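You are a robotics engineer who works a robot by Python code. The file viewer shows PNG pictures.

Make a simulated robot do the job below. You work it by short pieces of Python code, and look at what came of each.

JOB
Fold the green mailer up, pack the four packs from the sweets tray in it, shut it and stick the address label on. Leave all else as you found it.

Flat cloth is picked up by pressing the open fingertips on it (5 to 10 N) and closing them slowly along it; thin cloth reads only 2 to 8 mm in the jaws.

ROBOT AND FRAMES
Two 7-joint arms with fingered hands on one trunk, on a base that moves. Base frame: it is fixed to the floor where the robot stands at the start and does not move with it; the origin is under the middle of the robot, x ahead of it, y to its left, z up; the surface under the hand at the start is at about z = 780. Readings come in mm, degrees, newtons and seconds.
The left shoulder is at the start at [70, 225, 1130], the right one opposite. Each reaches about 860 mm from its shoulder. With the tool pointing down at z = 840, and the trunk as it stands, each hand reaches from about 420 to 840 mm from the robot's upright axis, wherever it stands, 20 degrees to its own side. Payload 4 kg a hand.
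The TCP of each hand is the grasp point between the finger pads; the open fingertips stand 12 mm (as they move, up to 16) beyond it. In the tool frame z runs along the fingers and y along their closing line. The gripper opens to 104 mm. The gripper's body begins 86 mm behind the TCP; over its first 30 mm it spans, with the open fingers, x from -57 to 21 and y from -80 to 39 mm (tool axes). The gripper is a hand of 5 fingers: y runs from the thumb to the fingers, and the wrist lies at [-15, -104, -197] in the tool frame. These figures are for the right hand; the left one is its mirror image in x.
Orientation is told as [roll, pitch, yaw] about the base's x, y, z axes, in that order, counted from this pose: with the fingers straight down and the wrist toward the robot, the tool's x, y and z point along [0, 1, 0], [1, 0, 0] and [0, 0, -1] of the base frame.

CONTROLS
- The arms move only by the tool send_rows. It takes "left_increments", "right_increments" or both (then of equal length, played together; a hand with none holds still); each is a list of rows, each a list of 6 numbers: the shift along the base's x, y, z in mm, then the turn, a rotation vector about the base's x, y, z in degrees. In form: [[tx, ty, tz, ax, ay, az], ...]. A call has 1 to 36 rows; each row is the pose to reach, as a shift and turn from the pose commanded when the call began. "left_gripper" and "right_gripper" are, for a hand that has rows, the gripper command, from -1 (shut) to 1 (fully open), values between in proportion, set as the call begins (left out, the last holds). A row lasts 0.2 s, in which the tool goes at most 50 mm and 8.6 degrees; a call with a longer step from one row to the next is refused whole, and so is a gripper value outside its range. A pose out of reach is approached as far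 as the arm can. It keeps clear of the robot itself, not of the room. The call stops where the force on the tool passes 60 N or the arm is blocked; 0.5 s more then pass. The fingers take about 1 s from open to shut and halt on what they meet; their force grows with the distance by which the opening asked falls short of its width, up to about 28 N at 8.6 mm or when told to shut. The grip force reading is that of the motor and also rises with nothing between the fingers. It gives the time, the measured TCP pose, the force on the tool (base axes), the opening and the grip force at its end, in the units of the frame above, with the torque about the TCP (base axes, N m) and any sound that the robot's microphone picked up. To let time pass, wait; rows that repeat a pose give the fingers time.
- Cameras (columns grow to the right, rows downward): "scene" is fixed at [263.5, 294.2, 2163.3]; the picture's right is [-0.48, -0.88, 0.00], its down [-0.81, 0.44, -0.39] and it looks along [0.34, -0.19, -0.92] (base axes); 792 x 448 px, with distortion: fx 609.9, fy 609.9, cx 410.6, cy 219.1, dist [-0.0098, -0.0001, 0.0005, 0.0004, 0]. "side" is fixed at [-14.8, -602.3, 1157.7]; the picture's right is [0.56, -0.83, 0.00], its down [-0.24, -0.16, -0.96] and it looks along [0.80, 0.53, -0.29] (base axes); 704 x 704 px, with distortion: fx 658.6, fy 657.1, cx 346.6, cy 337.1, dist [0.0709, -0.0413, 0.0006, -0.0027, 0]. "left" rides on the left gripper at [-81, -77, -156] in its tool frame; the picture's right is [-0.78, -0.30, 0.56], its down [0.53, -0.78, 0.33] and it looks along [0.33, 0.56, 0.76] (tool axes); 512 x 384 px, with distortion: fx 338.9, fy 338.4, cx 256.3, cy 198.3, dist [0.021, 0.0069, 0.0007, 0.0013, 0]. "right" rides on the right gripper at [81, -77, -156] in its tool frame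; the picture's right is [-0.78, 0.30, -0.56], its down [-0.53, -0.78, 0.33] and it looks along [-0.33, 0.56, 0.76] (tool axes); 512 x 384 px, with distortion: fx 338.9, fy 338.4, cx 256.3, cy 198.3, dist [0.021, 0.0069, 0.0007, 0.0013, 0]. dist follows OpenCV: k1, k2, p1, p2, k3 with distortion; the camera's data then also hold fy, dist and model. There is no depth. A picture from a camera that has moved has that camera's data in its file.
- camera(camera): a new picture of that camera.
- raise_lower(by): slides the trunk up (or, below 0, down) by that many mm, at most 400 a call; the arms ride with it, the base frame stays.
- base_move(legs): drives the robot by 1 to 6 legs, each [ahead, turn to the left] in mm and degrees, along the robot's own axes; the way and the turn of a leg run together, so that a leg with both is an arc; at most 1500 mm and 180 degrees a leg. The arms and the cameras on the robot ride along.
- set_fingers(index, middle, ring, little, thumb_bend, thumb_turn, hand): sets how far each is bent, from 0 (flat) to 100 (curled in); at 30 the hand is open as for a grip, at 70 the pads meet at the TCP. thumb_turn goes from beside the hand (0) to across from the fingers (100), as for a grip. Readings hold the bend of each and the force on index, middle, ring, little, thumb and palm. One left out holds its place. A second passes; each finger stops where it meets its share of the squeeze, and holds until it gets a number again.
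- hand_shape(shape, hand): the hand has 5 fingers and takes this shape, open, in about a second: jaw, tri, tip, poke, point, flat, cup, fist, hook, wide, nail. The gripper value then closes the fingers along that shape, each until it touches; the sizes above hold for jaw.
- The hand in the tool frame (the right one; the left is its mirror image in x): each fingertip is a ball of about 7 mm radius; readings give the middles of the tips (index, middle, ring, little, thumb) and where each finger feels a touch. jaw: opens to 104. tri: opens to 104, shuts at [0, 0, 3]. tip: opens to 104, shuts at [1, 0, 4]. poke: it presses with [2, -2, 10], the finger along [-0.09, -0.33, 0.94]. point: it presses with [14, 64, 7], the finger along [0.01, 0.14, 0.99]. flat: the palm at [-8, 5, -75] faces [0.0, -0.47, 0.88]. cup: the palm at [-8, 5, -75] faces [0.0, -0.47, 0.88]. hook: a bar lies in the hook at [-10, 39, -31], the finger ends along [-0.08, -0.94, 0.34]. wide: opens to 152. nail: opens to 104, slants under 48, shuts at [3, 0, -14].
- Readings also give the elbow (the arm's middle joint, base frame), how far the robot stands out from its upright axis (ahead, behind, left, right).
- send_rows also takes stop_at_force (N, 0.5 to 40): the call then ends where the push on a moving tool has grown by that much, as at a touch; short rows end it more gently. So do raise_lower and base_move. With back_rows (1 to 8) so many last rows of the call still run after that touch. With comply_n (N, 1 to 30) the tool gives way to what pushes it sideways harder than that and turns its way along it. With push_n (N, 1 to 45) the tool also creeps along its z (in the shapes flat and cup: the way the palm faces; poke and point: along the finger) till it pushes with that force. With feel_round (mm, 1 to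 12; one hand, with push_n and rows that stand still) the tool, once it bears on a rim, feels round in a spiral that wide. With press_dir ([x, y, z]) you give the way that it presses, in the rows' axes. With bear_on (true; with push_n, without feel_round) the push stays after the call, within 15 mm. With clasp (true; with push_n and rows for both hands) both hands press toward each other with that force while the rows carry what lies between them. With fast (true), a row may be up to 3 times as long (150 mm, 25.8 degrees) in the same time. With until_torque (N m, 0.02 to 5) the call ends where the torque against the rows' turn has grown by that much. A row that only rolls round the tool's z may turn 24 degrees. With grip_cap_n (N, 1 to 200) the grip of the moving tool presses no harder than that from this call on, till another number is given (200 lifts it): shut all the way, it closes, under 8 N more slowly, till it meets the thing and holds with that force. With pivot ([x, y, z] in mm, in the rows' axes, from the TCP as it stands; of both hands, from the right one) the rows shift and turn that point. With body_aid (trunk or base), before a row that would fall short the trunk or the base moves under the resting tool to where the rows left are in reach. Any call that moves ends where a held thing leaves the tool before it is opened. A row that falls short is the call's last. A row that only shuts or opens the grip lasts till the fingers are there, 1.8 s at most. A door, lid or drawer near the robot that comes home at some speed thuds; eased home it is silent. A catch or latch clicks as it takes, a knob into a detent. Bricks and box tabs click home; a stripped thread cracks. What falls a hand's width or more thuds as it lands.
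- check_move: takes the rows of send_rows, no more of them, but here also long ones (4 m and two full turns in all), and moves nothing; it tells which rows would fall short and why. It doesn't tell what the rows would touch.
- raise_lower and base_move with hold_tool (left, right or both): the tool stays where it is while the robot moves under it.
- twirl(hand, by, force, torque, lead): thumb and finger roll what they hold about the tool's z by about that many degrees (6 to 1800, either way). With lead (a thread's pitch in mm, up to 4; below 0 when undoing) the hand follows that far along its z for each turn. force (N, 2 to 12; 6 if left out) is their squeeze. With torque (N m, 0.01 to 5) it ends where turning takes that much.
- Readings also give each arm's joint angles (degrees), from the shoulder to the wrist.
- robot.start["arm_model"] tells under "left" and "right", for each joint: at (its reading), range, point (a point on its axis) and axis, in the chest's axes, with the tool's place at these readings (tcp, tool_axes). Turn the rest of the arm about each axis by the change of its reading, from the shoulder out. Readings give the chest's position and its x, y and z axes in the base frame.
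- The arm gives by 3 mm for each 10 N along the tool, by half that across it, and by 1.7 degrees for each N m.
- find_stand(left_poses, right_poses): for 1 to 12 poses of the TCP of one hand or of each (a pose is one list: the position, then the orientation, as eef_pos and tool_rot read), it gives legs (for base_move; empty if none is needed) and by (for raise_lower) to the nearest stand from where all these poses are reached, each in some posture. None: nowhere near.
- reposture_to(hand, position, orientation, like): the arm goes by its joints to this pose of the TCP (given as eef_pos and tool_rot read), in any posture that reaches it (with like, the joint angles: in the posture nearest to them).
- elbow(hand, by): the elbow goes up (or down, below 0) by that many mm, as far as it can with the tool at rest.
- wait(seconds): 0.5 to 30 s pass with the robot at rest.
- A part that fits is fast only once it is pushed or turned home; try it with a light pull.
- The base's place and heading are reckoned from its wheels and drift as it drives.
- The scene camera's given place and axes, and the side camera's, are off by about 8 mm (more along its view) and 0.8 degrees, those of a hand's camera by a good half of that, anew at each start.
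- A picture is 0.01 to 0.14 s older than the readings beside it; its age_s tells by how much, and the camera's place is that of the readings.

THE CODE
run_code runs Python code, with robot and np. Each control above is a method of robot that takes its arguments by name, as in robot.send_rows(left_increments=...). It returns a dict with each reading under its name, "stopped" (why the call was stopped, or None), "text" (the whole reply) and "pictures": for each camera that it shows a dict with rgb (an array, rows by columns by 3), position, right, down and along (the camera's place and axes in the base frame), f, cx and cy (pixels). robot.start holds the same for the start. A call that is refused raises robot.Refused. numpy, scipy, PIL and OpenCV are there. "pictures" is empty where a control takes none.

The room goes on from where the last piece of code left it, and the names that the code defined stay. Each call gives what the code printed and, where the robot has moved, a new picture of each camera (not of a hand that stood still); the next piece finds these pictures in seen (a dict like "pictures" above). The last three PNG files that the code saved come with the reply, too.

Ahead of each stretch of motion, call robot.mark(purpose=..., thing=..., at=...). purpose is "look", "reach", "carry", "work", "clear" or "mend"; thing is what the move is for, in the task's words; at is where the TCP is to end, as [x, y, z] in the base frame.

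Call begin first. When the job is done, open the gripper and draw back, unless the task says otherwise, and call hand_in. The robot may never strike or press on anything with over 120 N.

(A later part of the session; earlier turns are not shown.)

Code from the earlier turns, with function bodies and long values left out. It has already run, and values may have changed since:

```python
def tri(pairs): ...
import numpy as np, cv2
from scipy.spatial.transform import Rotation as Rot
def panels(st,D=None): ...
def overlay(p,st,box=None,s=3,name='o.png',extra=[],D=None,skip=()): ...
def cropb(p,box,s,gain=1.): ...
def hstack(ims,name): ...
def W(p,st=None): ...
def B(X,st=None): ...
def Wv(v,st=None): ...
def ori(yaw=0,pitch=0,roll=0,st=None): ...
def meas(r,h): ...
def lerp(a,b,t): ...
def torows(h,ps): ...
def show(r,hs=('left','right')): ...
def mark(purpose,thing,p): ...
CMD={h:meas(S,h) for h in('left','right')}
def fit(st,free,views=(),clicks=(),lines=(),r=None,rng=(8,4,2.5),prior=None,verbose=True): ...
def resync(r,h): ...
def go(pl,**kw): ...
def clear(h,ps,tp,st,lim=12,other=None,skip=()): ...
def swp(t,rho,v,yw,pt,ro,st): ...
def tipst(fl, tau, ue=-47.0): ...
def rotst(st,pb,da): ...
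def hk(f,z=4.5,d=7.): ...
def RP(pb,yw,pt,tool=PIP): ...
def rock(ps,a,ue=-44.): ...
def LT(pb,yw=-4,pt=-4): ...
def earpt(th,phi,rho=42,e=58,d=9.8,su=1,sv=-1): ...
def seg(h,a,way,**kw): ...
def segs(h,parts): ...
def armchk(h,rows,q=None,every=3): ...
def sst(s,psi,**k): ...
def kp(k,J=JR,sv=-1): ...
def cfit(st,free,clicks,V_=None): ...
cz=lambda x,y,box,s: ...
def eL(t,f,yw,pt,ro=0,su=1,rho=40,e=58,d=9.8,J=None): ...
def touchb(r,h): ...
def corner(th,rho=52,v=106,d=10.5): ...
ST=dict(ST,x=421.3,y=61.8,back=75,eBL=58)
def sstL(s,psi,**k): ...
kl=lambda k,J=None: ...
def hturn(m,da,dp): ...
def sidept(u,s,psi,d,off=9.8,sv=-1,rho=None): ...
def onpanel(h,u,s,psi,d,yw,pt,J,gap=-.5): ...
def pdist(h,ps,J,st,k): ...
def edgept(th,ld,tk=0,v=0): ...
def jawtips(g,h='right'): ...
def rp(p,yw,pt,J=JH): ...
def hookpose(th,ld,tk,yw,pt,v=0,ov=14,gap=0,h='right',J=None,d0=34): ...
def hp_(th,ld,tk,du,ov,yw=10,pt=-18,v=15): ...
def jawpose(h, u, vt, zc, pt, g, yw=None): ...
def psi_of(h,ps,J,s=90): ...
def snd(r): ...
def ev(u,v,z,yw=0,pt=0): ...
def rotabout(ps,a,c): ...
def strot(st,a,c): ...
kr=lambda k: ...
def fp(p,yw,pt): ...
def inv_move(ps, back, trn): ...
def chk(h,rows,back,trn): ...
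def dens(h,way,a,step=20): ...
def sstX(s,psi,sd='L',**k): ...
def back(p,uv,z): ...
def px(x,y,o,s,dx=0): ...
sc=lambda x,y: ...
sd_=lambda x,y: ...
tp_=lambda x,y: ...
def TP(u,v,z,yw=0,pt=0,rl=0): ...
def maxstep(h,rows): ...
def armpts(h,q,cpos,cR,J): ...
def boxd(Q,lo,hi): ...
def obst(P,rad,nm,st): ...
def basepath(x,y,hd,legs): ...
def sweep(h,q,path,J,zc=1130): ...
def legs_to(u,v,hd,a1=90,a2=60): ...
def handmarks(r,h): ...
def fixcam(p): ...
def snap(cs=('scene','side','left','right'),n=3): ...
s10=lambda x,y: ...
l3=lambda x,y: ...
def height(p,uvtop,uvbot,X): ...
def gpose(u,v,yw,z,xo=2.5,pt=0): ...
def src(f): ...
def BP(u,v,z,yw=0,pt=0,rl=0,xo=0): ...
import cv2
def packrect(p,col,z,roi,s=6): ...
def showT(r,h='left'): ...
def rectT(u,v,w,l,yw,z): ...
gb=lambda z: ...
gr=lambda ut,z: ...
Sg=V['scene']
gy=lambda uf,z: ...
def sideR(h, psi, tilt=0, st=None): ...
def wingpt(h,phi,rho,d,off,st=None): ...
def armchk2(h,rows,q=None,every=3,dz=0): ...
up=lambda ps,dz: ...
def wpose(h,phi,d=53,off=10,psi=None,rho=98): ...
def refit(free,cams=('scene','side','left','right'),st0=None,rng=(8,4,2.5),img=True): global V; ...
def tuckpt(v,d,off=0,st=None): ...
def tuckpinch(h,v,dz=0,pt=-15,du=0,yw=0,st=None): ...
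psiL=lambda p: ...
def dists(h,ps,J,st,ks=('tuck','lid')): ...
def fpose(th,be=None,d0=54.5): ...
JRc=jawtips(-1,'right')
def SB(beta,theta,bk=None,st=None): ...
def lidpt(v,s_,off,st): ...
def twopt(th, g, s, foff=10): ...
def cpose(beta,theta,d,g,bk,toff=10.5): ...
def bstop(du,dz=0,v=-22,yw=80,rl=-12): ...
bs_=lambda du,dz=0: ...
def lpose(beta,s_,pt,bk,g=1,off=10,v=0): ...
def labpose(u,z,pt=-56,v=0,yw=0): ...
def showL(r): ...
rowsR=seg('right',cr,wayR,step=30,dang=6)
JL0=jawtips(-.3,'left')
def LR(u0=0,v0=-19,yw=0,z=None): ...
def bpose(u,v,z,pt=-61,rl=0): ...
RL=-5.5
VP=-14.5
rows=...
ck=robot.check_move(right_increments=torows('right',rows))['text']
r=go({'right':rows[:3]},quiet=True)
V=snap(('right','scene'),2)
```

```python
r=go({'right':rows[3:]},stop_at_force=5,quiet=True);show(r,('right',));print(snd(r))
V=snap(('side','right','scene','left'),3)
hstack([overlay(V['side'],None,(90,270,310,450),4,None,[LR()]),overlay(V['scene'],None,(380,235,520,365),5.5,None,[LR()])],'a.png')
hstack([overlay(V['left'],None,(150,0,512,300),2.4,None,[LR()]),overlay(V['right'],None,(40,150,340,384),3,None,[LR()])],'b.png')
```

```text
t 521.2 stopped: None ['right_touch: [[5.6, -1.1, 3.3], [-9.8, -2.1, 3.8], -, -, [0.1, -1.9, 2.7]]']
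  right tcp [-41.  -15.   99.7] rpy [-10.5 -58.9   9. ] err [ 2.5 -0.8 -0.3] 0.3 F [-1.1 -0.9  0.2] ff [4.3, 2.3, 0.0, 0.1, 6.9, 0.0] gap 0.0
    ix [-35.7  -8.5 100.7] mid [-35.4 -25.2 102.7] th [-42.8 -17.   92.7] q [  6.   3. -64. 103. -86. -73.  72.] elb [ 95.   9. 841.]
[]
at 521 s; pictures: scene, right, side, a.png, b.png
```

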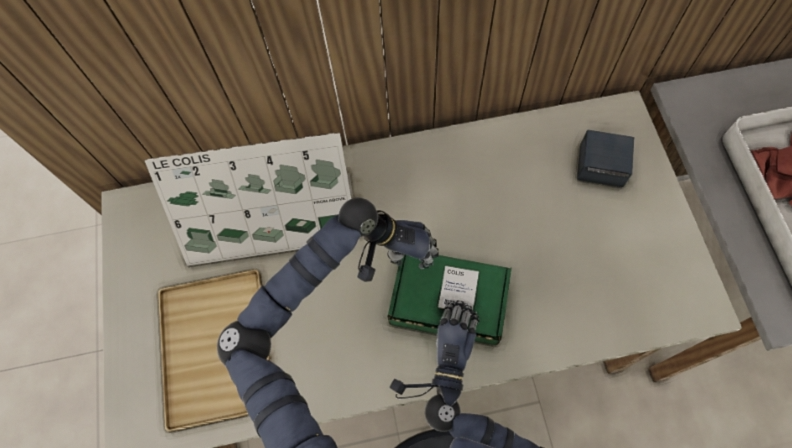

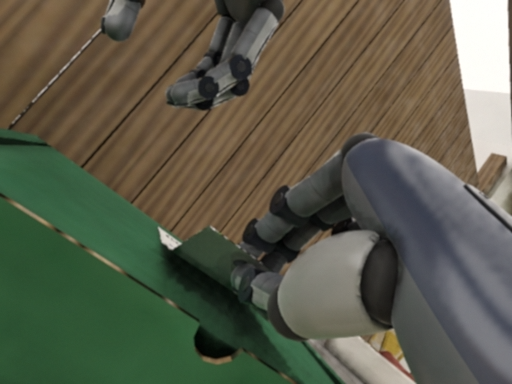

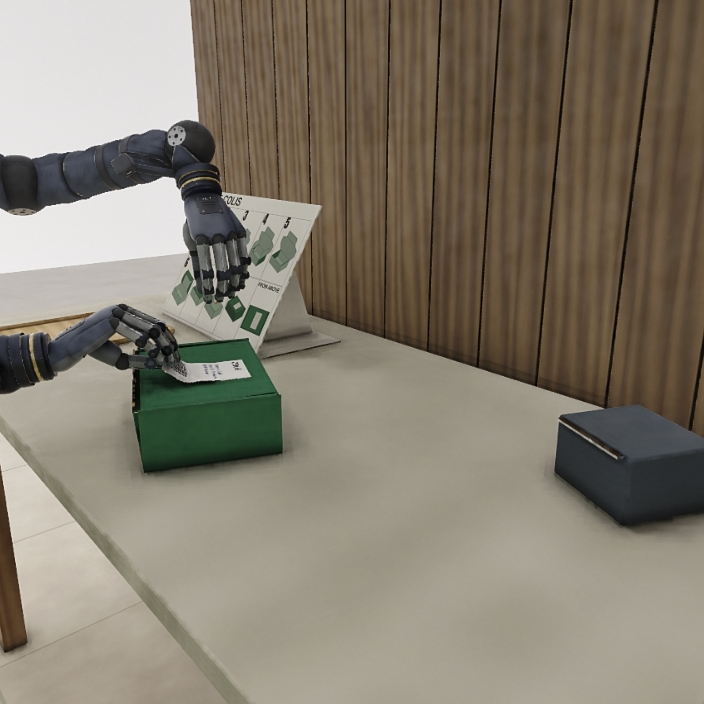

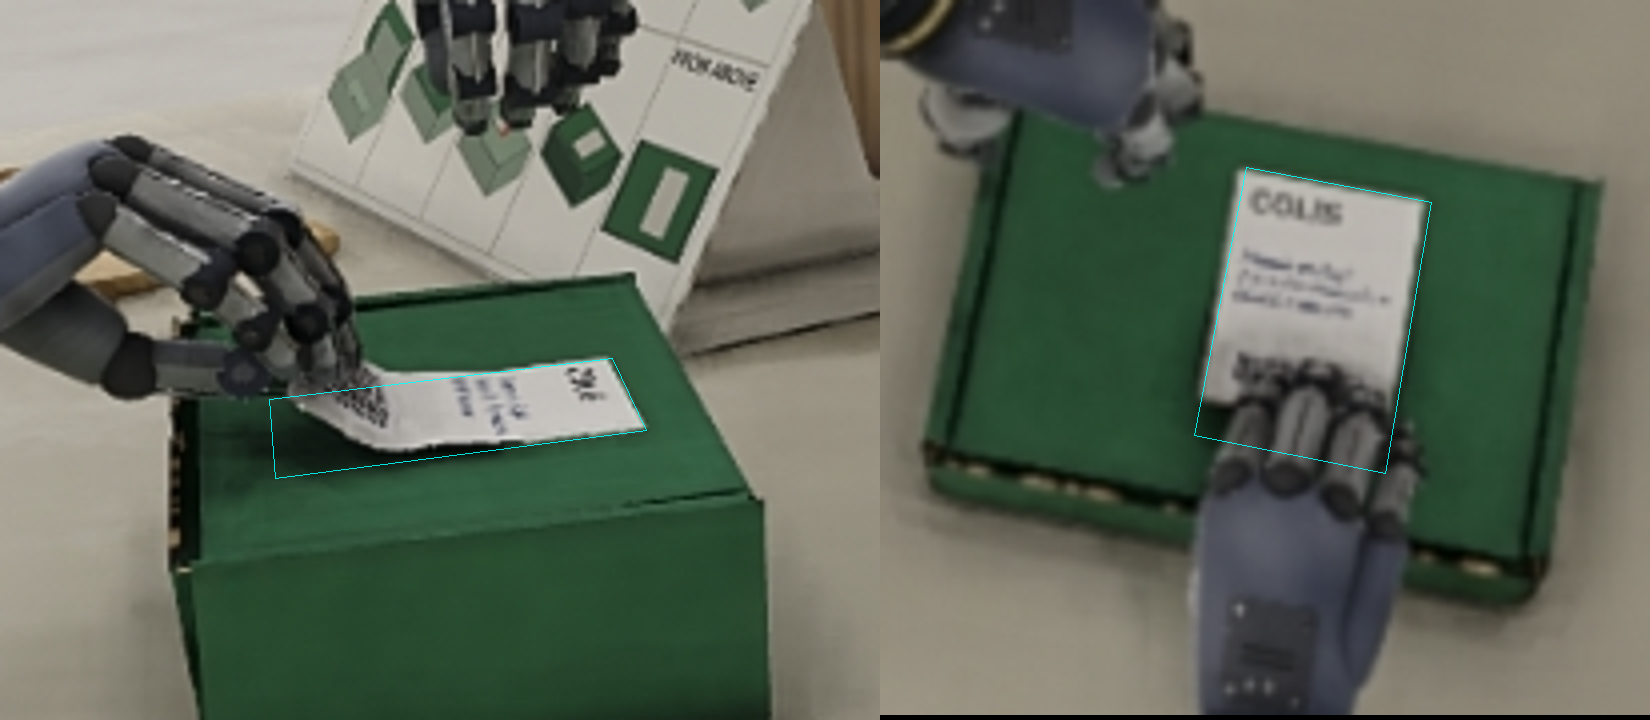

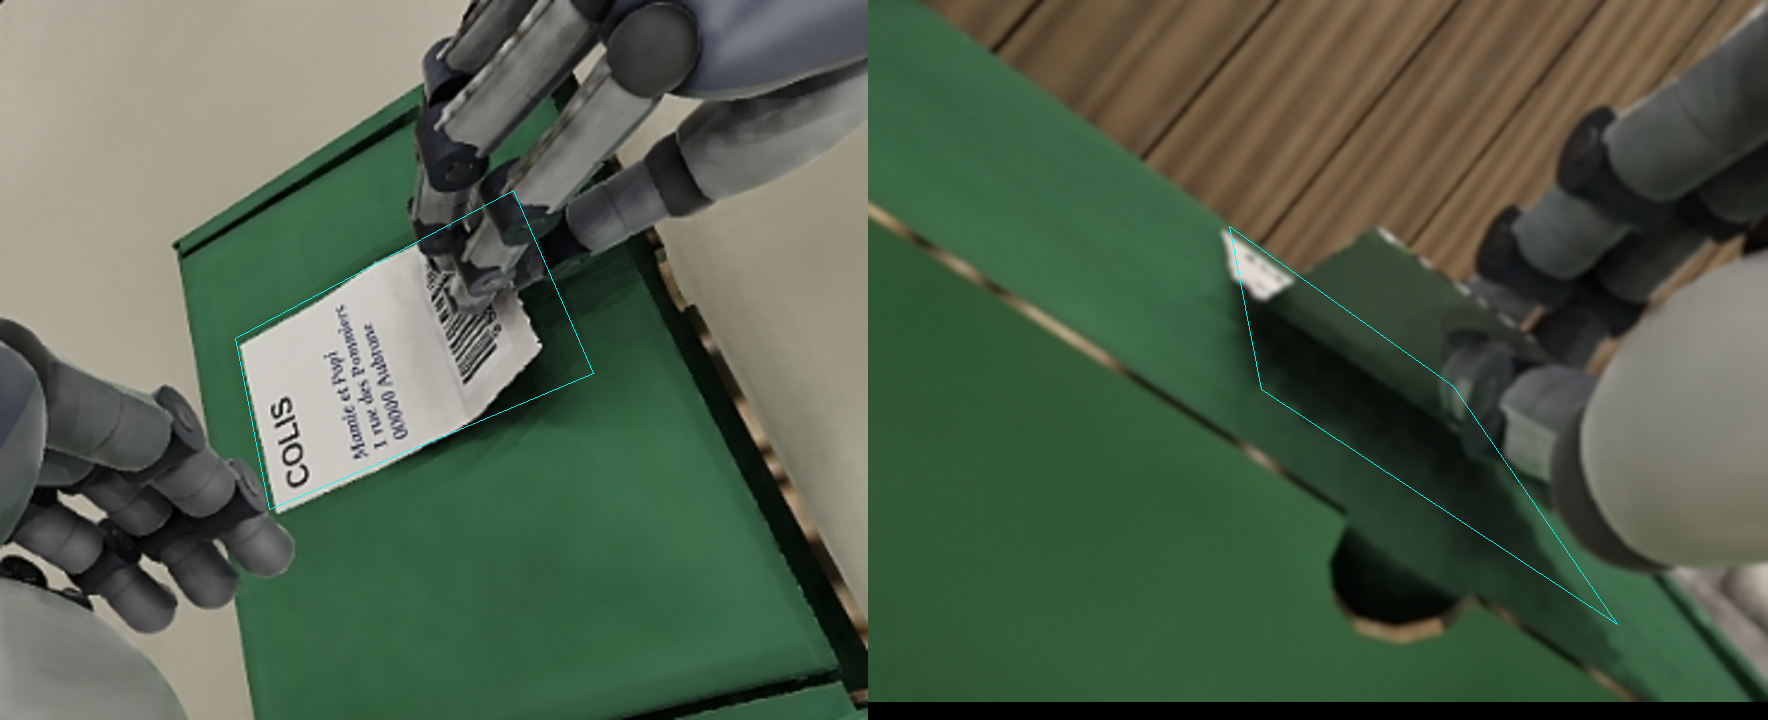

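```python
def prs(u,v,z,yw=-86,pt=0,rl=0): return (W([u,v,z],ST),ori(yw,pt,rl,ST))
rowsL=seg('left',CMD['left'],[prs(28,35,145,-83,1),prs(31,-12,116),prs(31,-19,97)],step=26)
for a in rowsL:
    ca=clear('left',a,JL0,ST,lim=15,other=('right',CMD['right'],JRc))
    if ca: print(B(a[0]).round(),ca)
print([B(rowsL[-1][0]+rowsL[-1][1]@t).round(1) for t in JL0])
ck=robot.check_move(left_increments=torows('left',rowsL+[prs(31,-19,85)]))['text'];print(ck[:40])
if 'every row' in ck:
    mark('work','address label',prs(31,-19,88)[0])
    r=go({'left':rowsL},quiet=True)
    r=go({'left':[prs(31,-19,z) for z in (93,90,88,86,84,82)]},stop_at_force=9,quiet=True);show(r);print(snd(r),touchb(r,'left') if 'left_touch' in r else None)
```

```text
[ 31. -19.  97.] ['mid-lid:7']
[array([ 27. , -43.9,  93.4]), array([ 43.8, -42.5,  92.7]), array([ 59. , -42.3,  96.2]), array([ 76.2, -44.8, 107.7]), array([29.4,  7.3, 93.5])]
every row is in reach
left fingertips at
  resynced left
t 525.0 stopped: stopped in row 6 (left hand): the force on the tool changed by as much as was asked; the commanded pose now lies on the row's line, as far along as the tool got ['left_touch: [-, [15.6, 22.2, 12.7], -, -, -]', 'right_touch: [[5.8, -1.1, 3.1], [-11.7, -2.1, 4.2], -, -, [-0.1, -2.7, 4.1]]']
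  left tcp [ 30.  -19.8  88.3] rpy [ -0.2  -0.2 -86.2] err [0.1 0.1 0.6] 0.1 F [0.4 0.7 1.9] ff [0.1, 1.9, 0.1, 0.0, 0.0, 0.0] gap 36.6
    ix [ 25.5 -45.5  83.3] mid [ 43.5 -44.2  84.2] th [28.4  6.5 85.9] q [ 63.  26. -67.  82.  92. -70. -48.] elb [ 590.  382. 1039.]
  right tcp [-41.2 -15.  100. ] rpy [-10.4 -58.9   9. ] err [ 2.4 -0.8  0. ] 0.4 F [ 0.4 -0.3 -0.9] ff [4.2, 2.0, 0.1, 0.0, 6.6, 0.0] gap 0.0
    ix [-36.5  -9.  101.9] mid [-36.3 -25.9 102.2] th [-43. -17.  93.] q [  6.   3. -64. 103. -86. -73.  72.] elb [ 94.  13. 843.]
[] [None, array([ 47. , -41. ,  75.6]), None, None, None]
at 525 s; pictures: scene, left, side
```

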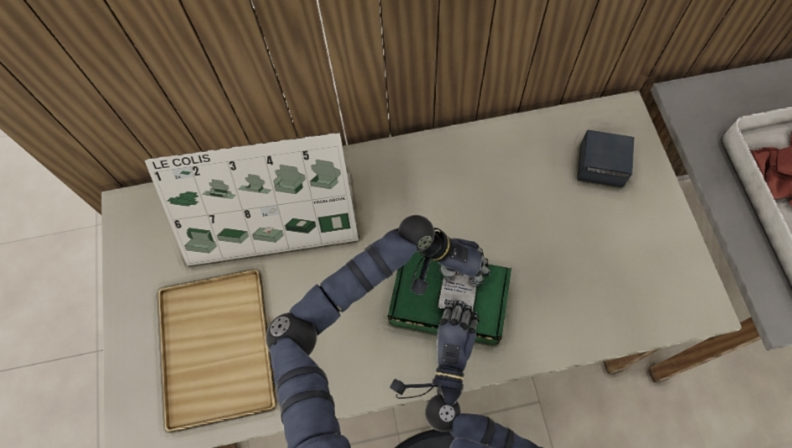

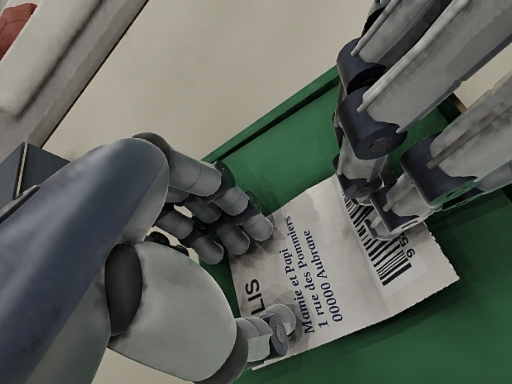

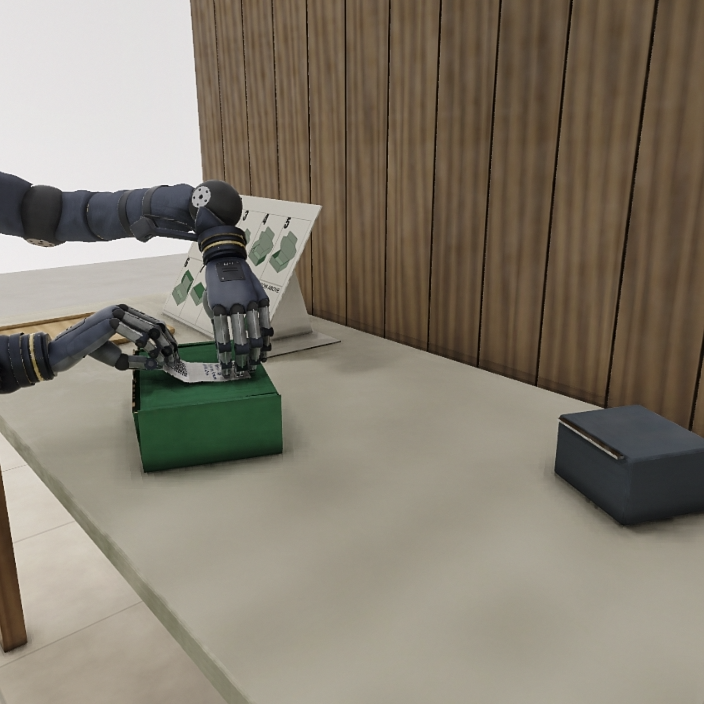

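```python
r=go({'left':[prs(30.5,-19.5,87.7,pt=-2)]*4},push_n=7,bear_on=True,quiet=True,sync=True);show(r,('left',));print(snd(r),touchb(r,'left') if 'left_touch' in r else None)
JRr=jawtips(-.55,'right')
def rtip(u,v,z,pt=-58):
    R_=ori(0,pt,0,ST);return (W([u,v,z],ST)-R_@JRr[1],R_)
cr=CMD['right']
rel=[(cr[0]+Wv([-3,0,1]),cr[1]),(cr[0]+Wv([-14,0,3]),cr[1]),(cr[0]+Wv([-32,0,4]),cr[1]),(cr[0]+Wv([-56,-3,0]),lerp(cr,rtip(0,0,0),.5)[1]),rtip(-110,-36,90),rtip(-110,-38,70),rtip(-104,-38,58),rtip(-98,-38,56)]
for ps in rel: print(B(ps[0]).round(),dists('right',ps,JRr,ST,('lid','front')),clear('right',ps,JRr,ST,lim=25,skip=tuple(panels(ST).keys())))
print(maxstep('right',rel),robot.check_move(right_increments=torows('right',rel))['text'][:200])
```

```text
t 526.1 stopped: None ['left_touch: [-, -, -, -, [-2.4, -28.7, 12.1]]', 'right_touch: [[5.4, -0.8, 3.1], [-11.6, -2.0, 4.2], -, -, [0.1, -1.7, 2.8]]']
  left tcp [ 30.1 -19.3  88.8] rpy [  0.2  -1.8 -85.9] err [-0.   0.1  2. ] 0.3 F [-0.2  0.5  6.8] ff [0.0, 0.0, 0.0, 0.0, 6.9, 0.0] gap 35.7
    ix [ 25.8 -45.1  84.5] mid [ 43.8 -43.7  85.5] th [28.4  6.9 85.7] q [ 62.  26. -66.  83.  92. -69. -48.] elb [ 591.  391. 1039.]
[] [None, None, None, None, array([25.7,  8.7, 75.8])]
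[-47. -14. 101.] {'lid': [('th', 0), ('thM', 3), ('thP', 21)], 'front': [('thM', 4), ('th', 9), ('thP', 12)]} []
[-58. -14. 103.] {'lid': [('th', 2), ('thM', 7), ('thP', 32)], 'front': [('thM', 4), ('th', 6), ('thP', 22)]} []
[-76. -14. 104.] {'lid': [('th', 4), ('thM', 20), ('ix', 35)], 'front': [('th', 3), ('thM', 11), ('thP', 38)]} []
[-100.  -17.  100.] {'lid': [('th', 21), ('ix', 32), ('mid', 33)], 'front': [('th', 10), ('ix', 30), ('thM', 30)]} []
[-123.  -25.   77.] {'lid': [('mid', 27), ('ix', 27), ('ring', 31)], 'front': [('mid', 17), ('ix', 18), ('ring', 21)]} []
[-123.  -27.   57.] {'lid': [('mid', 23), ('ix', 24), ('ring', 26)], 'front': [('mid', 13), ('ix', 13), ('ring', 15)]} []
[-117.  -27.   45.] {'lid': [('mid', 21), ('ix', 21), ('midM', 22)], 'front': [('mid', 8), ('ix', 8), ('ring', 10)]} ['th-table:22']
[-111.  -27.   43.] {'lid': [('midM', 16), ('mid', 16), ('ix', 17)], 'front': [('mid', 2), ('ix', 2), ('ring', 5)]} ['th-table:20']
(np.float64(33.9), np.float64(2.8)) every row is in reach
right fingertips at the last pose, as now bent (base frame): [[476.0, 87.0, 828.0], [465.0, 74.0, 827.0], [451.0, 65.0, 828.0], [433.0, 58.0, 833.0], [467.0, 87.0, 819.0]]
at 526 s; pictures: scene, side
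```

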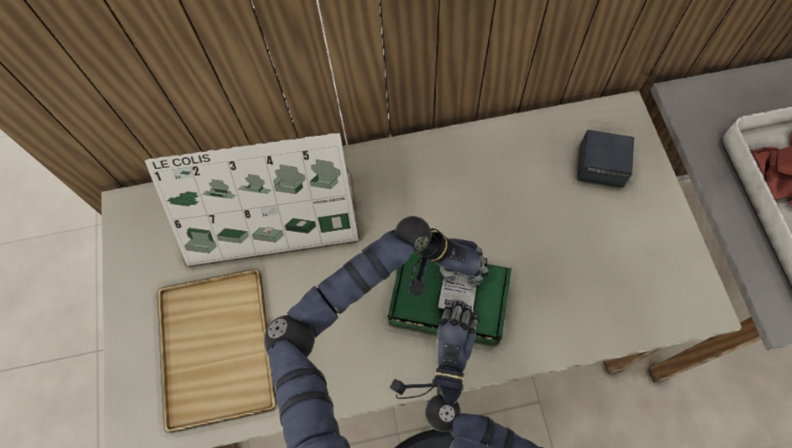

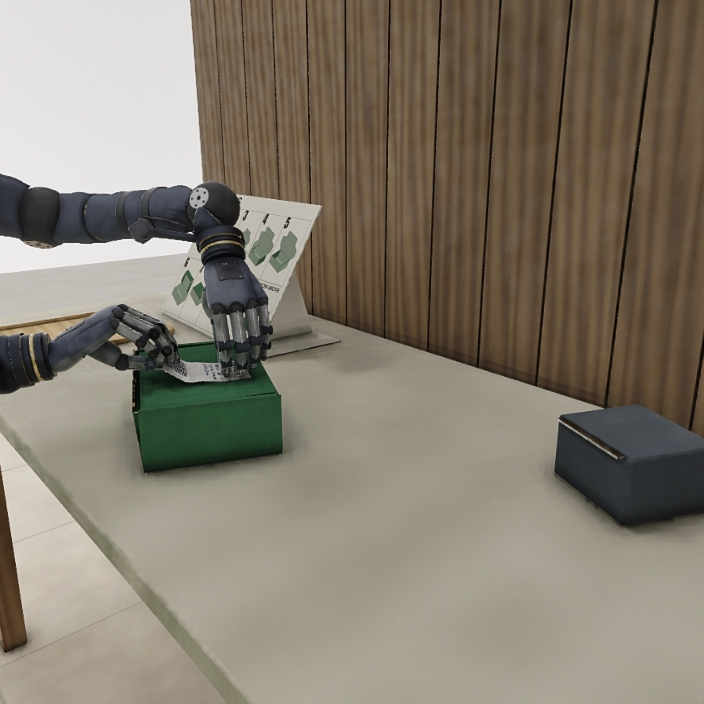

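```python
GR=-.62;JRr=jawtips(GR,'right')
rel=[(cr[0]+Wv([-3,0,3]),cr[1]),(cr[0]+Wv([-14,0,5]),cr[1]),(cr[0]+Wv([-32,0,7]),cr[1]),(cr[0]+Wv([-56,-3,3]),lerp(cr,rtip(0,0,0),.5)[1]),rtip(-110,-36,90),rtip(-110,-38,70),rtip(-104,-38,59),rtip(-99,-38,57)]
print(maxstep('right',rel))
mark('clear','address label',rel[-1][0])
r=go({'right':[up(cr,1.5),up(cr,2.5)]},right_gripper=GR,quiet=True);show(r,('right',))
r=go({'right':rel},quiet=True);show(r);print(snd(r))
V=snap(('side','right','scene','left'),3)
hstack([overlay(V['side'],None,(90,270,310,450),4,None,[LR()]),overlay(V['scene'],None,(380,235,520,365),5.5,None,[LR()])],'a.png')
```

```text
(np.float64(34.3), np.float64(2.8))
t 526.9 stopped: None ['left_touch: [-, -, -, -, [-3.1, -30.5, 12.1]]', 'right_touch: [-, -, -, -, [0.6, -5.3, 2.2]]']
  right tcp [-42.1 -15.4 102.8] rpy [-10.6 -58.8   9. ] err [ 1.4 -1.2  0.3] 0.2 F [ 0.1 -0.7  0.2] ff [0.0, 0.0, 0.1, 0.0, 1.5, 0.0] gap 5.2
    ix [-35.5  -8.5 107.4] mid [-34.7 -25.8 108.5] th [-45.1 -15.6  90.7] q [  6.   3. -64. 104. -86. -73.  72.] elb [ 98.  12. 845.]
t 529.2 stopped: None ['left_touch: [-, -, -, -, [-5.1, -29.1, 12.3]]']
  left tcp [ 29.7 -19.3  89.7] rpy [  0.   -1.9 -85.8] err [-0.5  0.2  2.9] 0.3 F [-2.7 -1.7  6.3] ff [0.0, 0.0, 0.1, 0.0, 7.5, 0.0] gap 34.6
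    ix [ 25.4 -45.1  85.4] mid [ 43.4 -43.7  86.4] th [26.2  6.6 85.3] q [ 62.  26. -66.  83.  92. -69. -48.] elb [ 591.  391. 1039.]
  right tcp [-109.5  -27.8   47.7] rpy [  0.4 -58.4  -0.3] err [ 1.7 -0.9  2.3] 0.5 F [-0.2 -0.4 -0.4] ff [0.0, 0.1, 0.0, 0.0, 0.0, 0.0] gap 17.9
    ix [-97.4 -22.   60. ] mid [-97.5 -39.1  60.5] th [-115.8  -27.7   30.4] q [ -2.   6. -70. 101. -94. -78.  87.] elb [ 46.  17. 839.]
[]
at 529 s; pictures: scene, right, side, a.png
```

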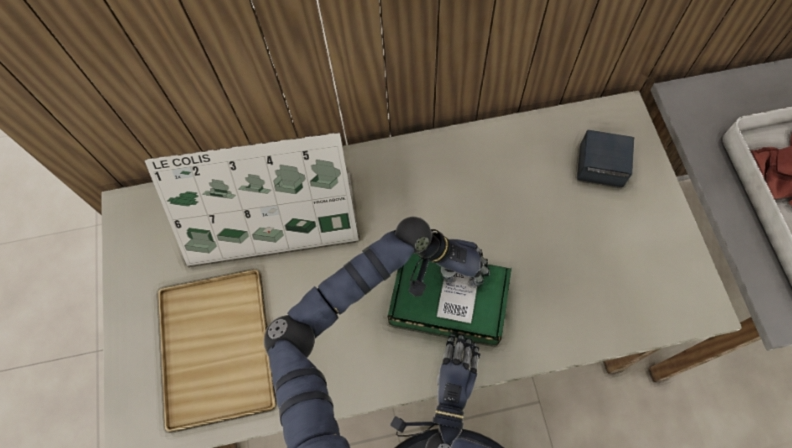

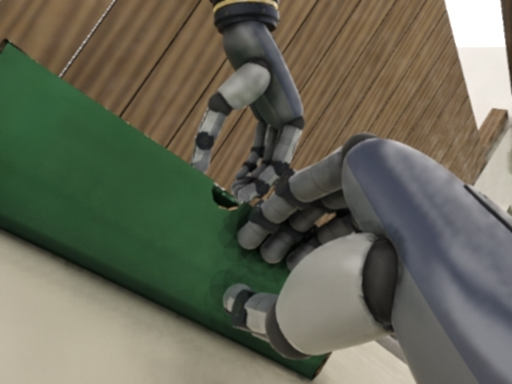

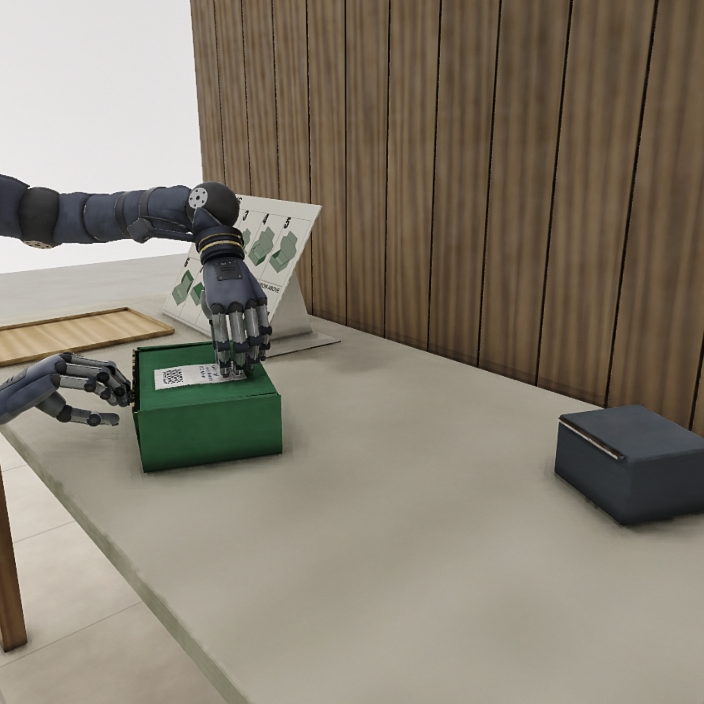

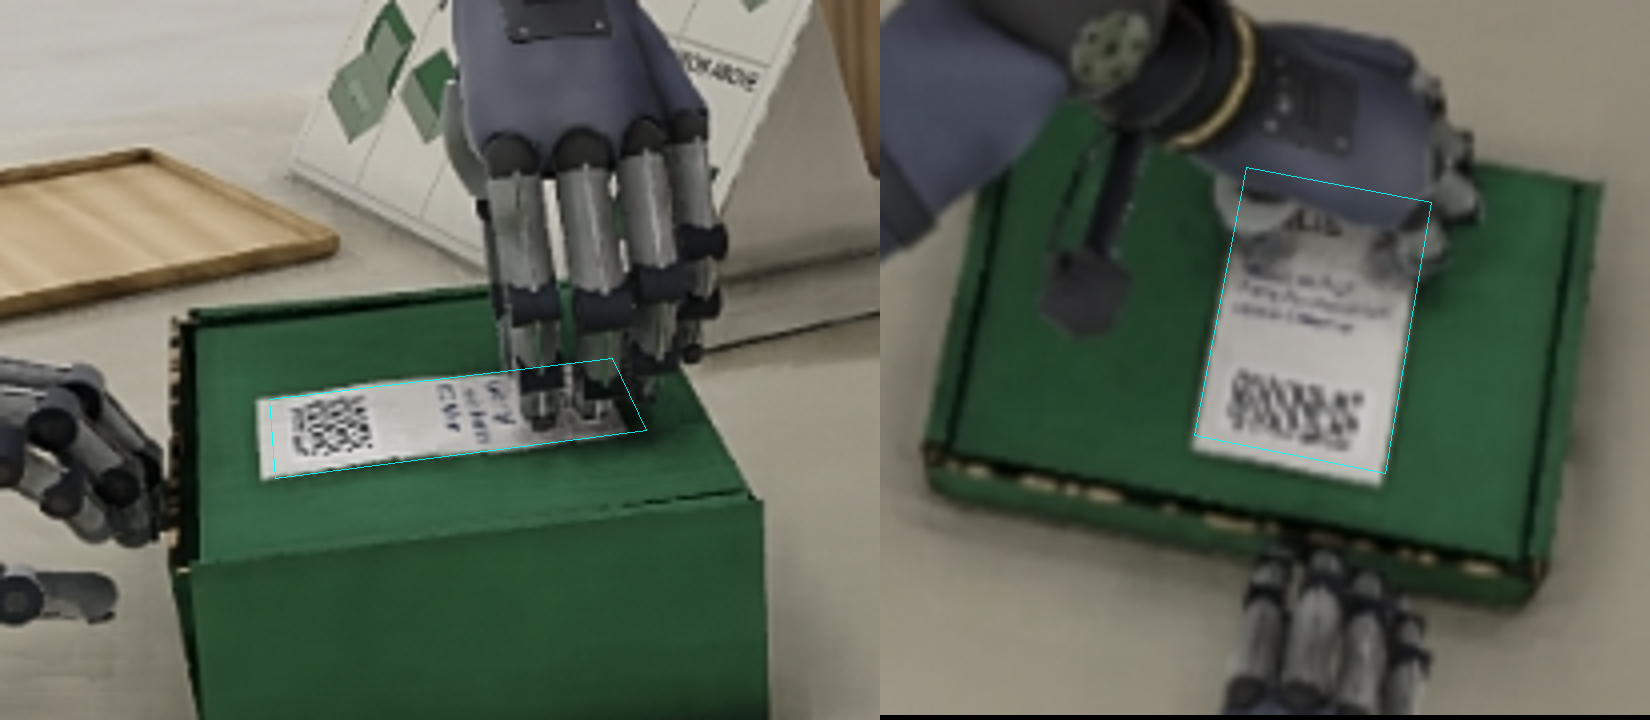

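```python
st=fit(dict(ST),['x','y','yaw'],[V[c] for c in ('scene','side','left')],rng=(3,2,2))
overlay(V['left'],dict(ST),(150,100,512,384),4,'a.png',[LR()],skip=('base','eFL','eFR','eBL','eBR','iL','iR','wL','wR','tuck','sL','sR'))
```

```text
fit n 347 med 1.0 {'x': (570.7, 0.2), 'y': (38.3, 0.2), 'yaw': (-38.6, 0.1)}
at 529 s; pictures: a.png
```

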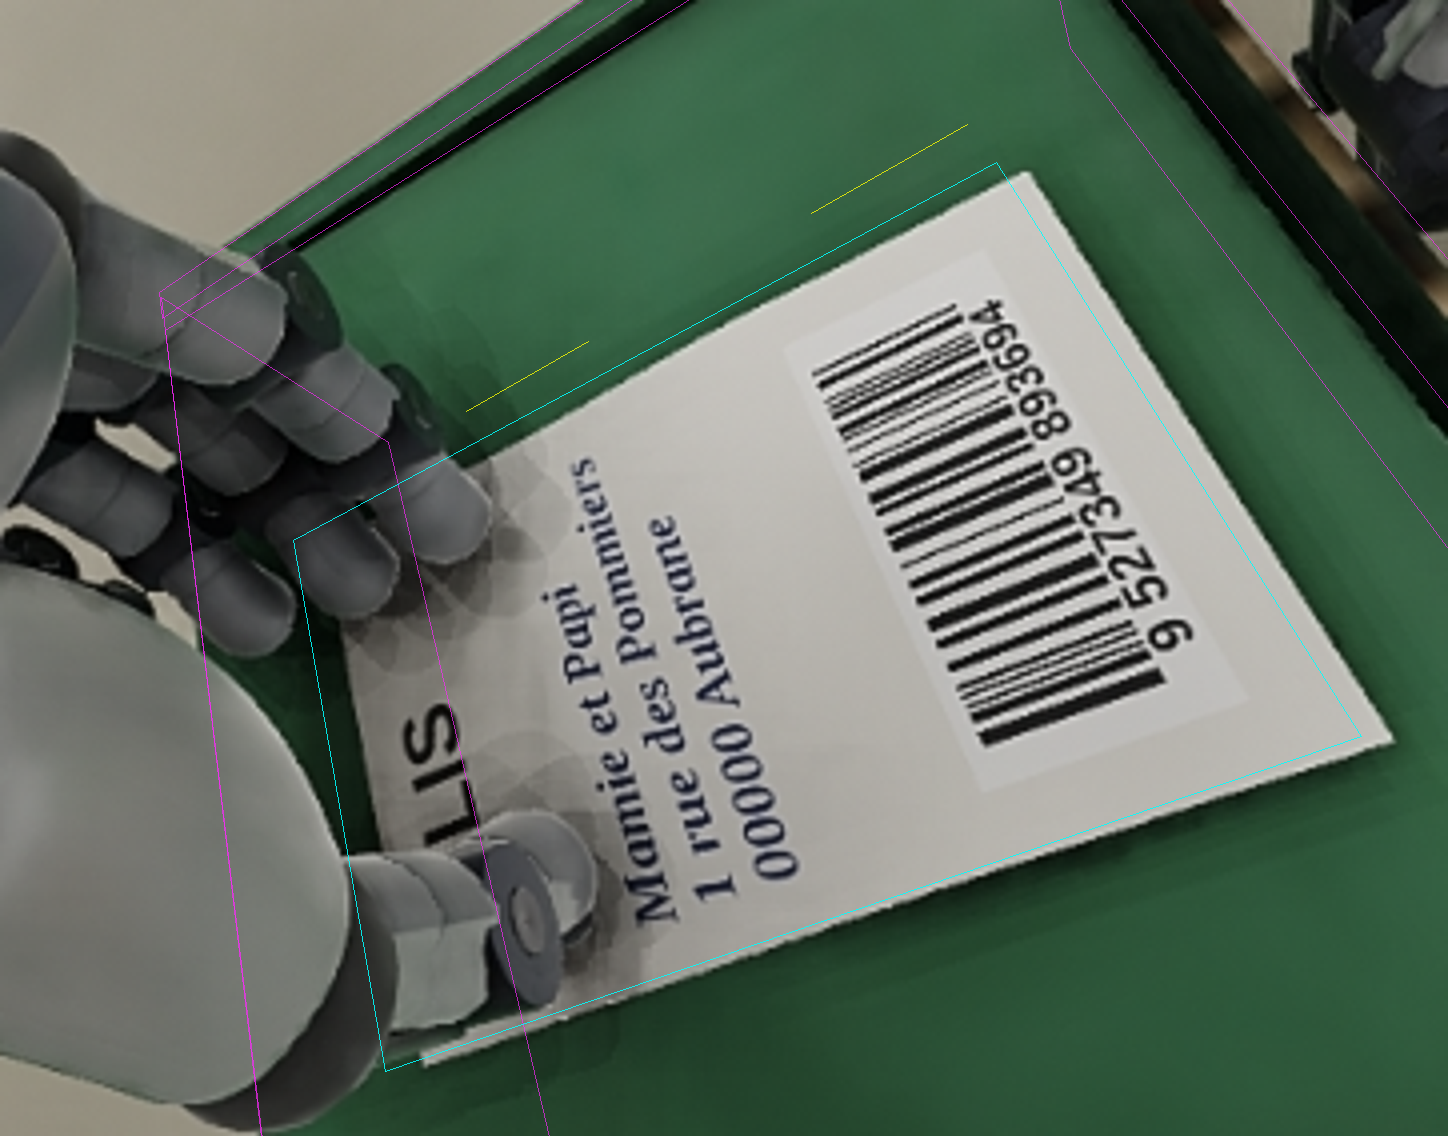

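```python
mark('work','address label',prs(-45,-17,87)[0])
pz=B(CMD['left'][0])
def press(u,v,z,n=4,f=11):
    r=go({'left':[prs(u,v,z,pt=-0.3)]*n},push_n=f,quiet=True);resync(r,'left');show(r,('left',));print('   ',snd(r),touchb(r,'left') if 'left_touch' in r else None);return r
r=press(pz[0]-1,pz[1],pz[2])
for u0,u1,z in ((30,-8,87.2),(-8,-45,86)):
    r=go({'left':[prs(u0-2,-19,94,pt=-.3),prs((u0+u1)/2,-18,99,pt=-.3),prs(u1+2,-17,95,pt=-.3),prs(u1,-17,z+1,pt=-.3)]},quiet=True)
    r=press(u1,-17,z)
V=snap(('side','right','scene','left'),3)
overlay(V['left'],None,(150,100,512,384),4,'b.png',[LR()])
hstack([overlay(V['side'],None,(90,270,310,450),4,None,[LR()]),overlay(V['scene'],None,(380,235,520,365),5.5,None,[LR()])],'a.png')
```

```text
t 530.5 stopped: None ['left_touch: [[-9.9, 27.0, 12.4], [14.7, 23.1, 10.7], -, -, [-0.9, -30.1, 12.0]]']
  left tcp [ 28.6 -19.2  87.6] rpy [ -0.   -0.4 -85.9] err [-0.2  0.1  3.4] 0.5 F [-1.3  0.3 11.3] ff [0.8, 0.8, 0.1, 0.0, 9.4, 0.0] gap 37.7
    ix [ 24.2 -44.9  82.7] mid [ 42.2 -43.5  83.7] th [29.   7.8 84.3] q [ 63.  26. -67.  82.  91. -70. -47.] elb [ 590.  383. 1043.]
    [] [array([ 20.6, -46.9,  75.4]), array([ 44.9, -41.2,  77.1]), None, None, array([25.5, 10.7, 75.4])]
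t 532.8 stopped: None ['left_touch: [[-9.8, 26.1, 11.4], [13.9, 23.1, 10.6], -, -, [-3.6, -30.5, 11.7]]']
  left tcp [ -8.8 -16.5  86.7] rpy [  0.2  -0.1 -85.8] err [0.1 0.1 3.6] 0.4 F [ 0.6  0.8 12.1] ff [1.1, 1.9, 0.0, 0.1, 9.3, 0.0] gap 35.5
    ix [-13.1 -42.2  81.6] mid [  5.  -40.8  82.7] th [-10.6   9.3  83.3] q [ 61.  30. -67.  93.  89. -69. -42.] elb [ 588.  412. 1033.]
    [] [array([-16.6, -43.3,  75.3]), array([  6.8, -38.5,  76.2]), None, None, array([-14.5,  13.6,  74.9])]
t 535.2 stopped: None ['left_touch: [[-10.7, 26.4, 11.6], [13.6, 21.4, 11.5], -, -, [-3.5, -28.2, 11.8]]']
  left tcp [-44.6 -17.4  85. ] rpy [  0.    0.1 -86.4] err [-0.1  0.1  3.8] 0.1 F [-0.9  0.4 12.6] ff [2.4, 6.1, 0.1, 0.0, 3.2, 0.1] gap 35.6
    ix [-49.3 -41.6  81.7] mid [-32.  -40.9  81.3] th [-45.8   9.4  82.3] q [ 58.  34. -67. 101.  87. -68. -38.] elb [ 585.  438. 1030.]
    [] [array([-53.6, -44.4,  73.4]), array([-29.7, -37.9,  73.5]), None, None, array([-49.9,  10.5,  73.2])]
at 535 s; pictures: scene, left, side, b.png, a.png
```

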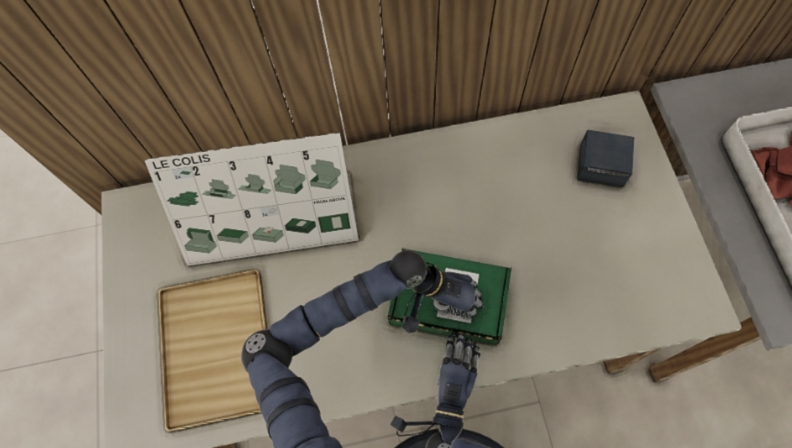

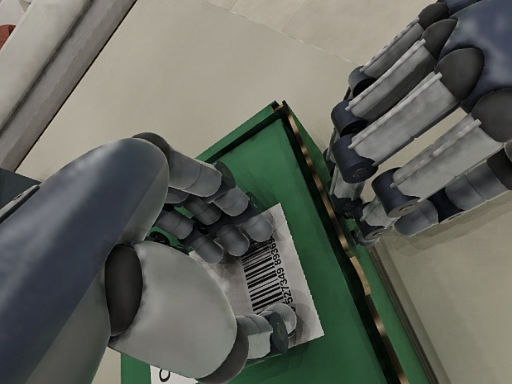

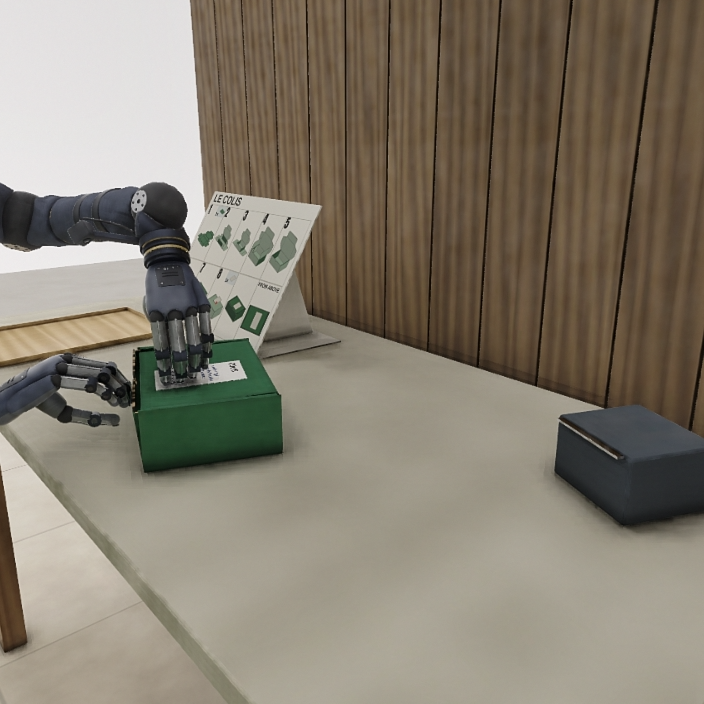

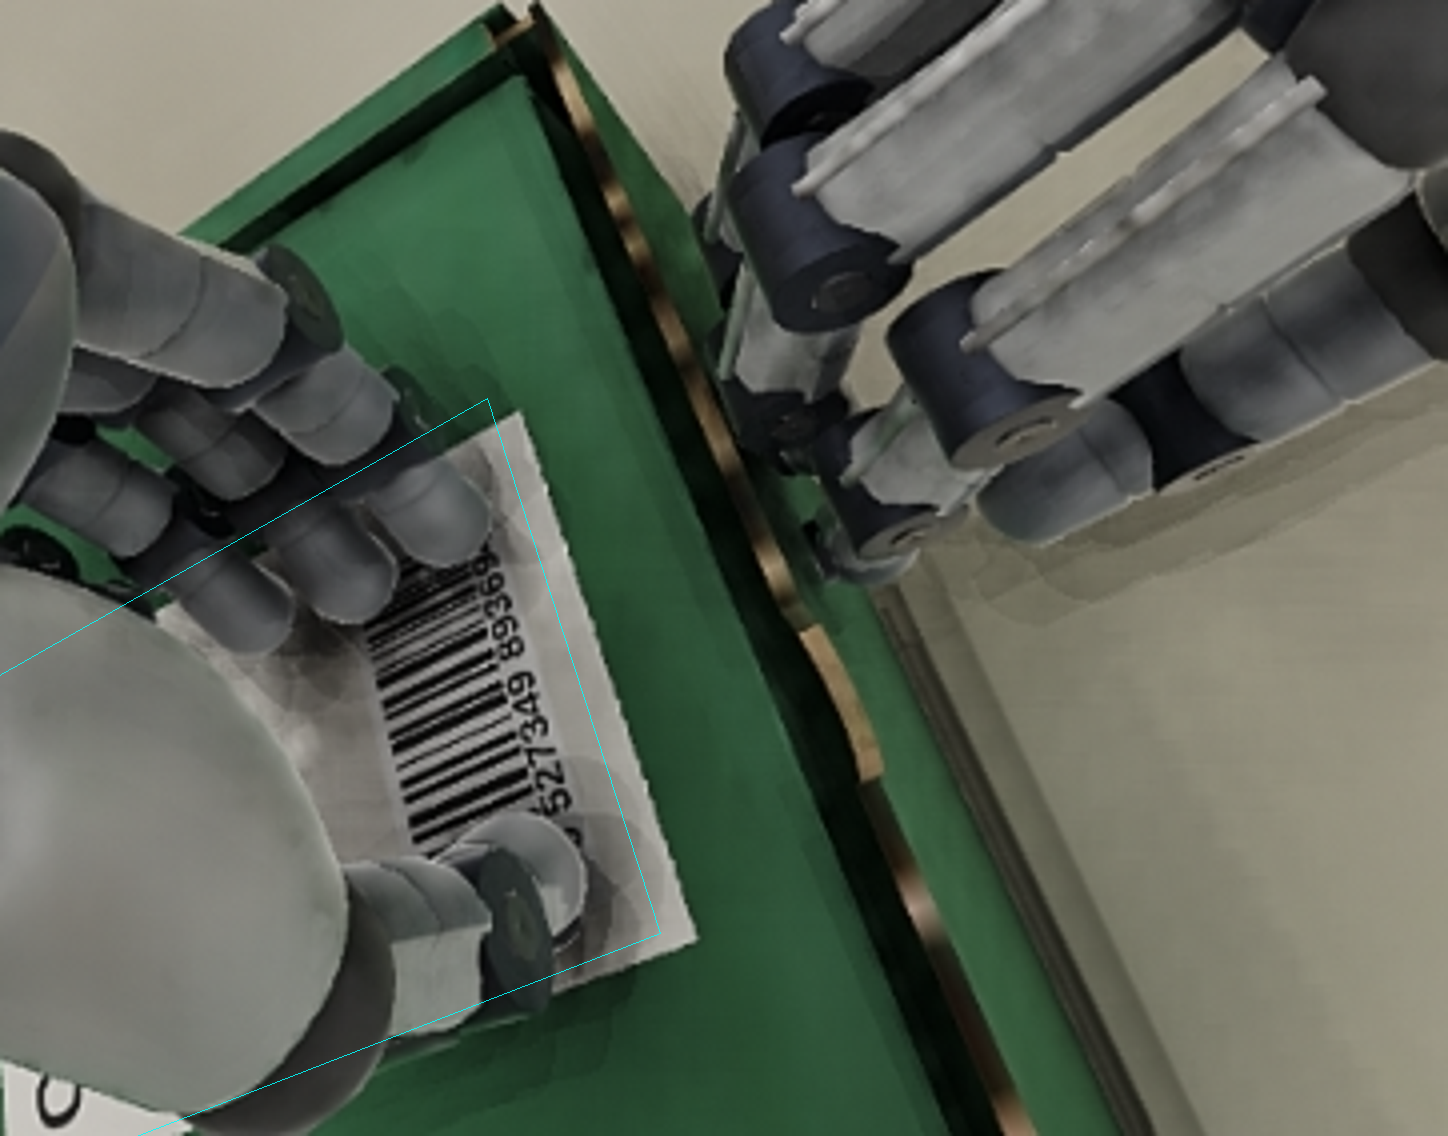

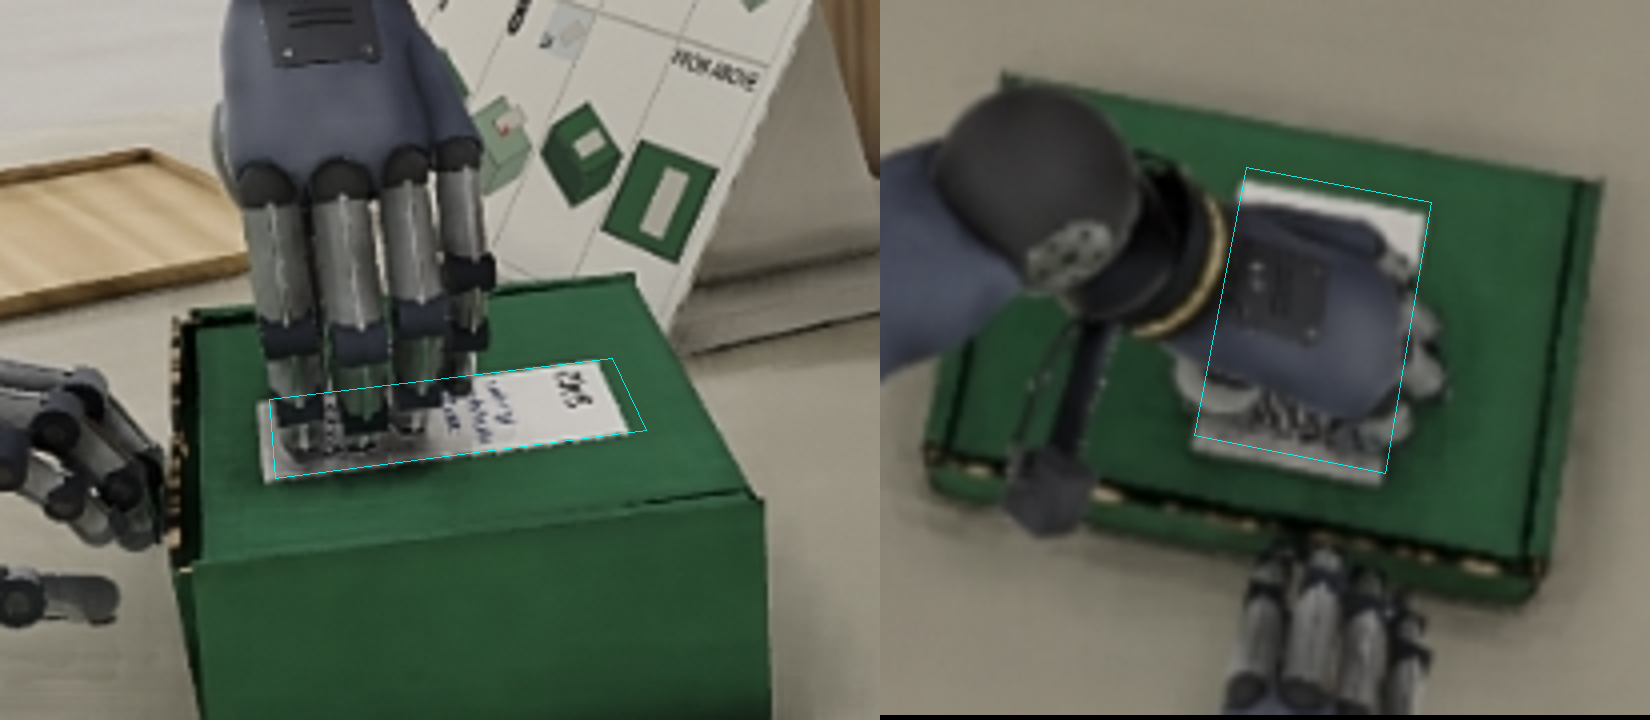

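```python
def labpos():
    p=snap(('scene',),4)['scene'];s=6
    big=cv2.resize(p['rgb'],None,fx=s,fy=s,interpolation=cv2.INTER_CUBIC).astype(float)
    return p
PTS=3
rowsL=[prs(-44,-15,93,pt=1),prs(-25,-8,99,pt=2),prs(5,1,100,pt=PTS),prs(28,6,96,pt=PTS),prs(33,6,90,pt=PTS)]
r=go({'left':rowsL},quiet=True)
r=go({'left':[prs(33,6,88.5,pt=PTS)]*3+[prs(u,6,88.5,pt=PTS) for u in (30,26,22,18)]},push_n=8,quiet=True);resync(r,'left');show(r);print('   ',snd(r),touchb(r,'left') if 'left_touch' in r else None)
V=snap(('side','scene','left'),3)
overlay(V['left'],None,(150,60,512,384),3.5,'b.png',[LR(),LR(-4.5,-17.5)])
hstack([overlay(V['side'],None,(90,270,310,450),4,None,[LR()]),overlay(V['scene'],None,(380,235,520,365),5.5,None,[LR()])],'a.png')
```

```text
t 538.5 stopped: None ['left_touch: [[-8.3, 27.1, 11.7], [13.3, 24.1, 12.5], -, -, -]', 'right_touch: [-, [-11.4, 35.1, 1.4], -, -, -]']
  left tcp [21.2  7.4 88.2] rpy [  0.3   2.7 -85.8] err [ 0.4 -0.1  2. ] 0.3 F [ 2.7 -0.3  6.7] ff [1.8, 6.5, 0.1, 0.1, 0.0, 0.0] gap 37.0
    ix [ 17.1 -17.8  82.3] mid [ 34.2 -17.4  82.5] th [19.7 34.2 86.8] q [ 62.  29. -66.  86.  89. -73. -46.] elb [ 593.  399. 1042.]
  right tcp [-109.5  -28.    46.6] rpy [  0.4 -58.4  -0.1] err [ 1.7 -1.1  1.2] 0.5 F [-1.1 -0.5 -0.8] ff [0.0, 0.6, 0.0, 0.0, 0.0, 0.1] gap 17.9
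    ix [-97.4 -22.2  58.9] mid [-97.4 -39.3  59.4] th [-115.7  -28.    29.3] q [ -2.   6. -70. 100. -94. -78.  87.] elb [ 46.  17. 839.]
    [] [array([ 14.9, -19.7,  75.2]), array([ 36.2, -15.1,  74.6]), None, None, None]
at 539 s; pictures: scene, left, side, b.png, a.png
```

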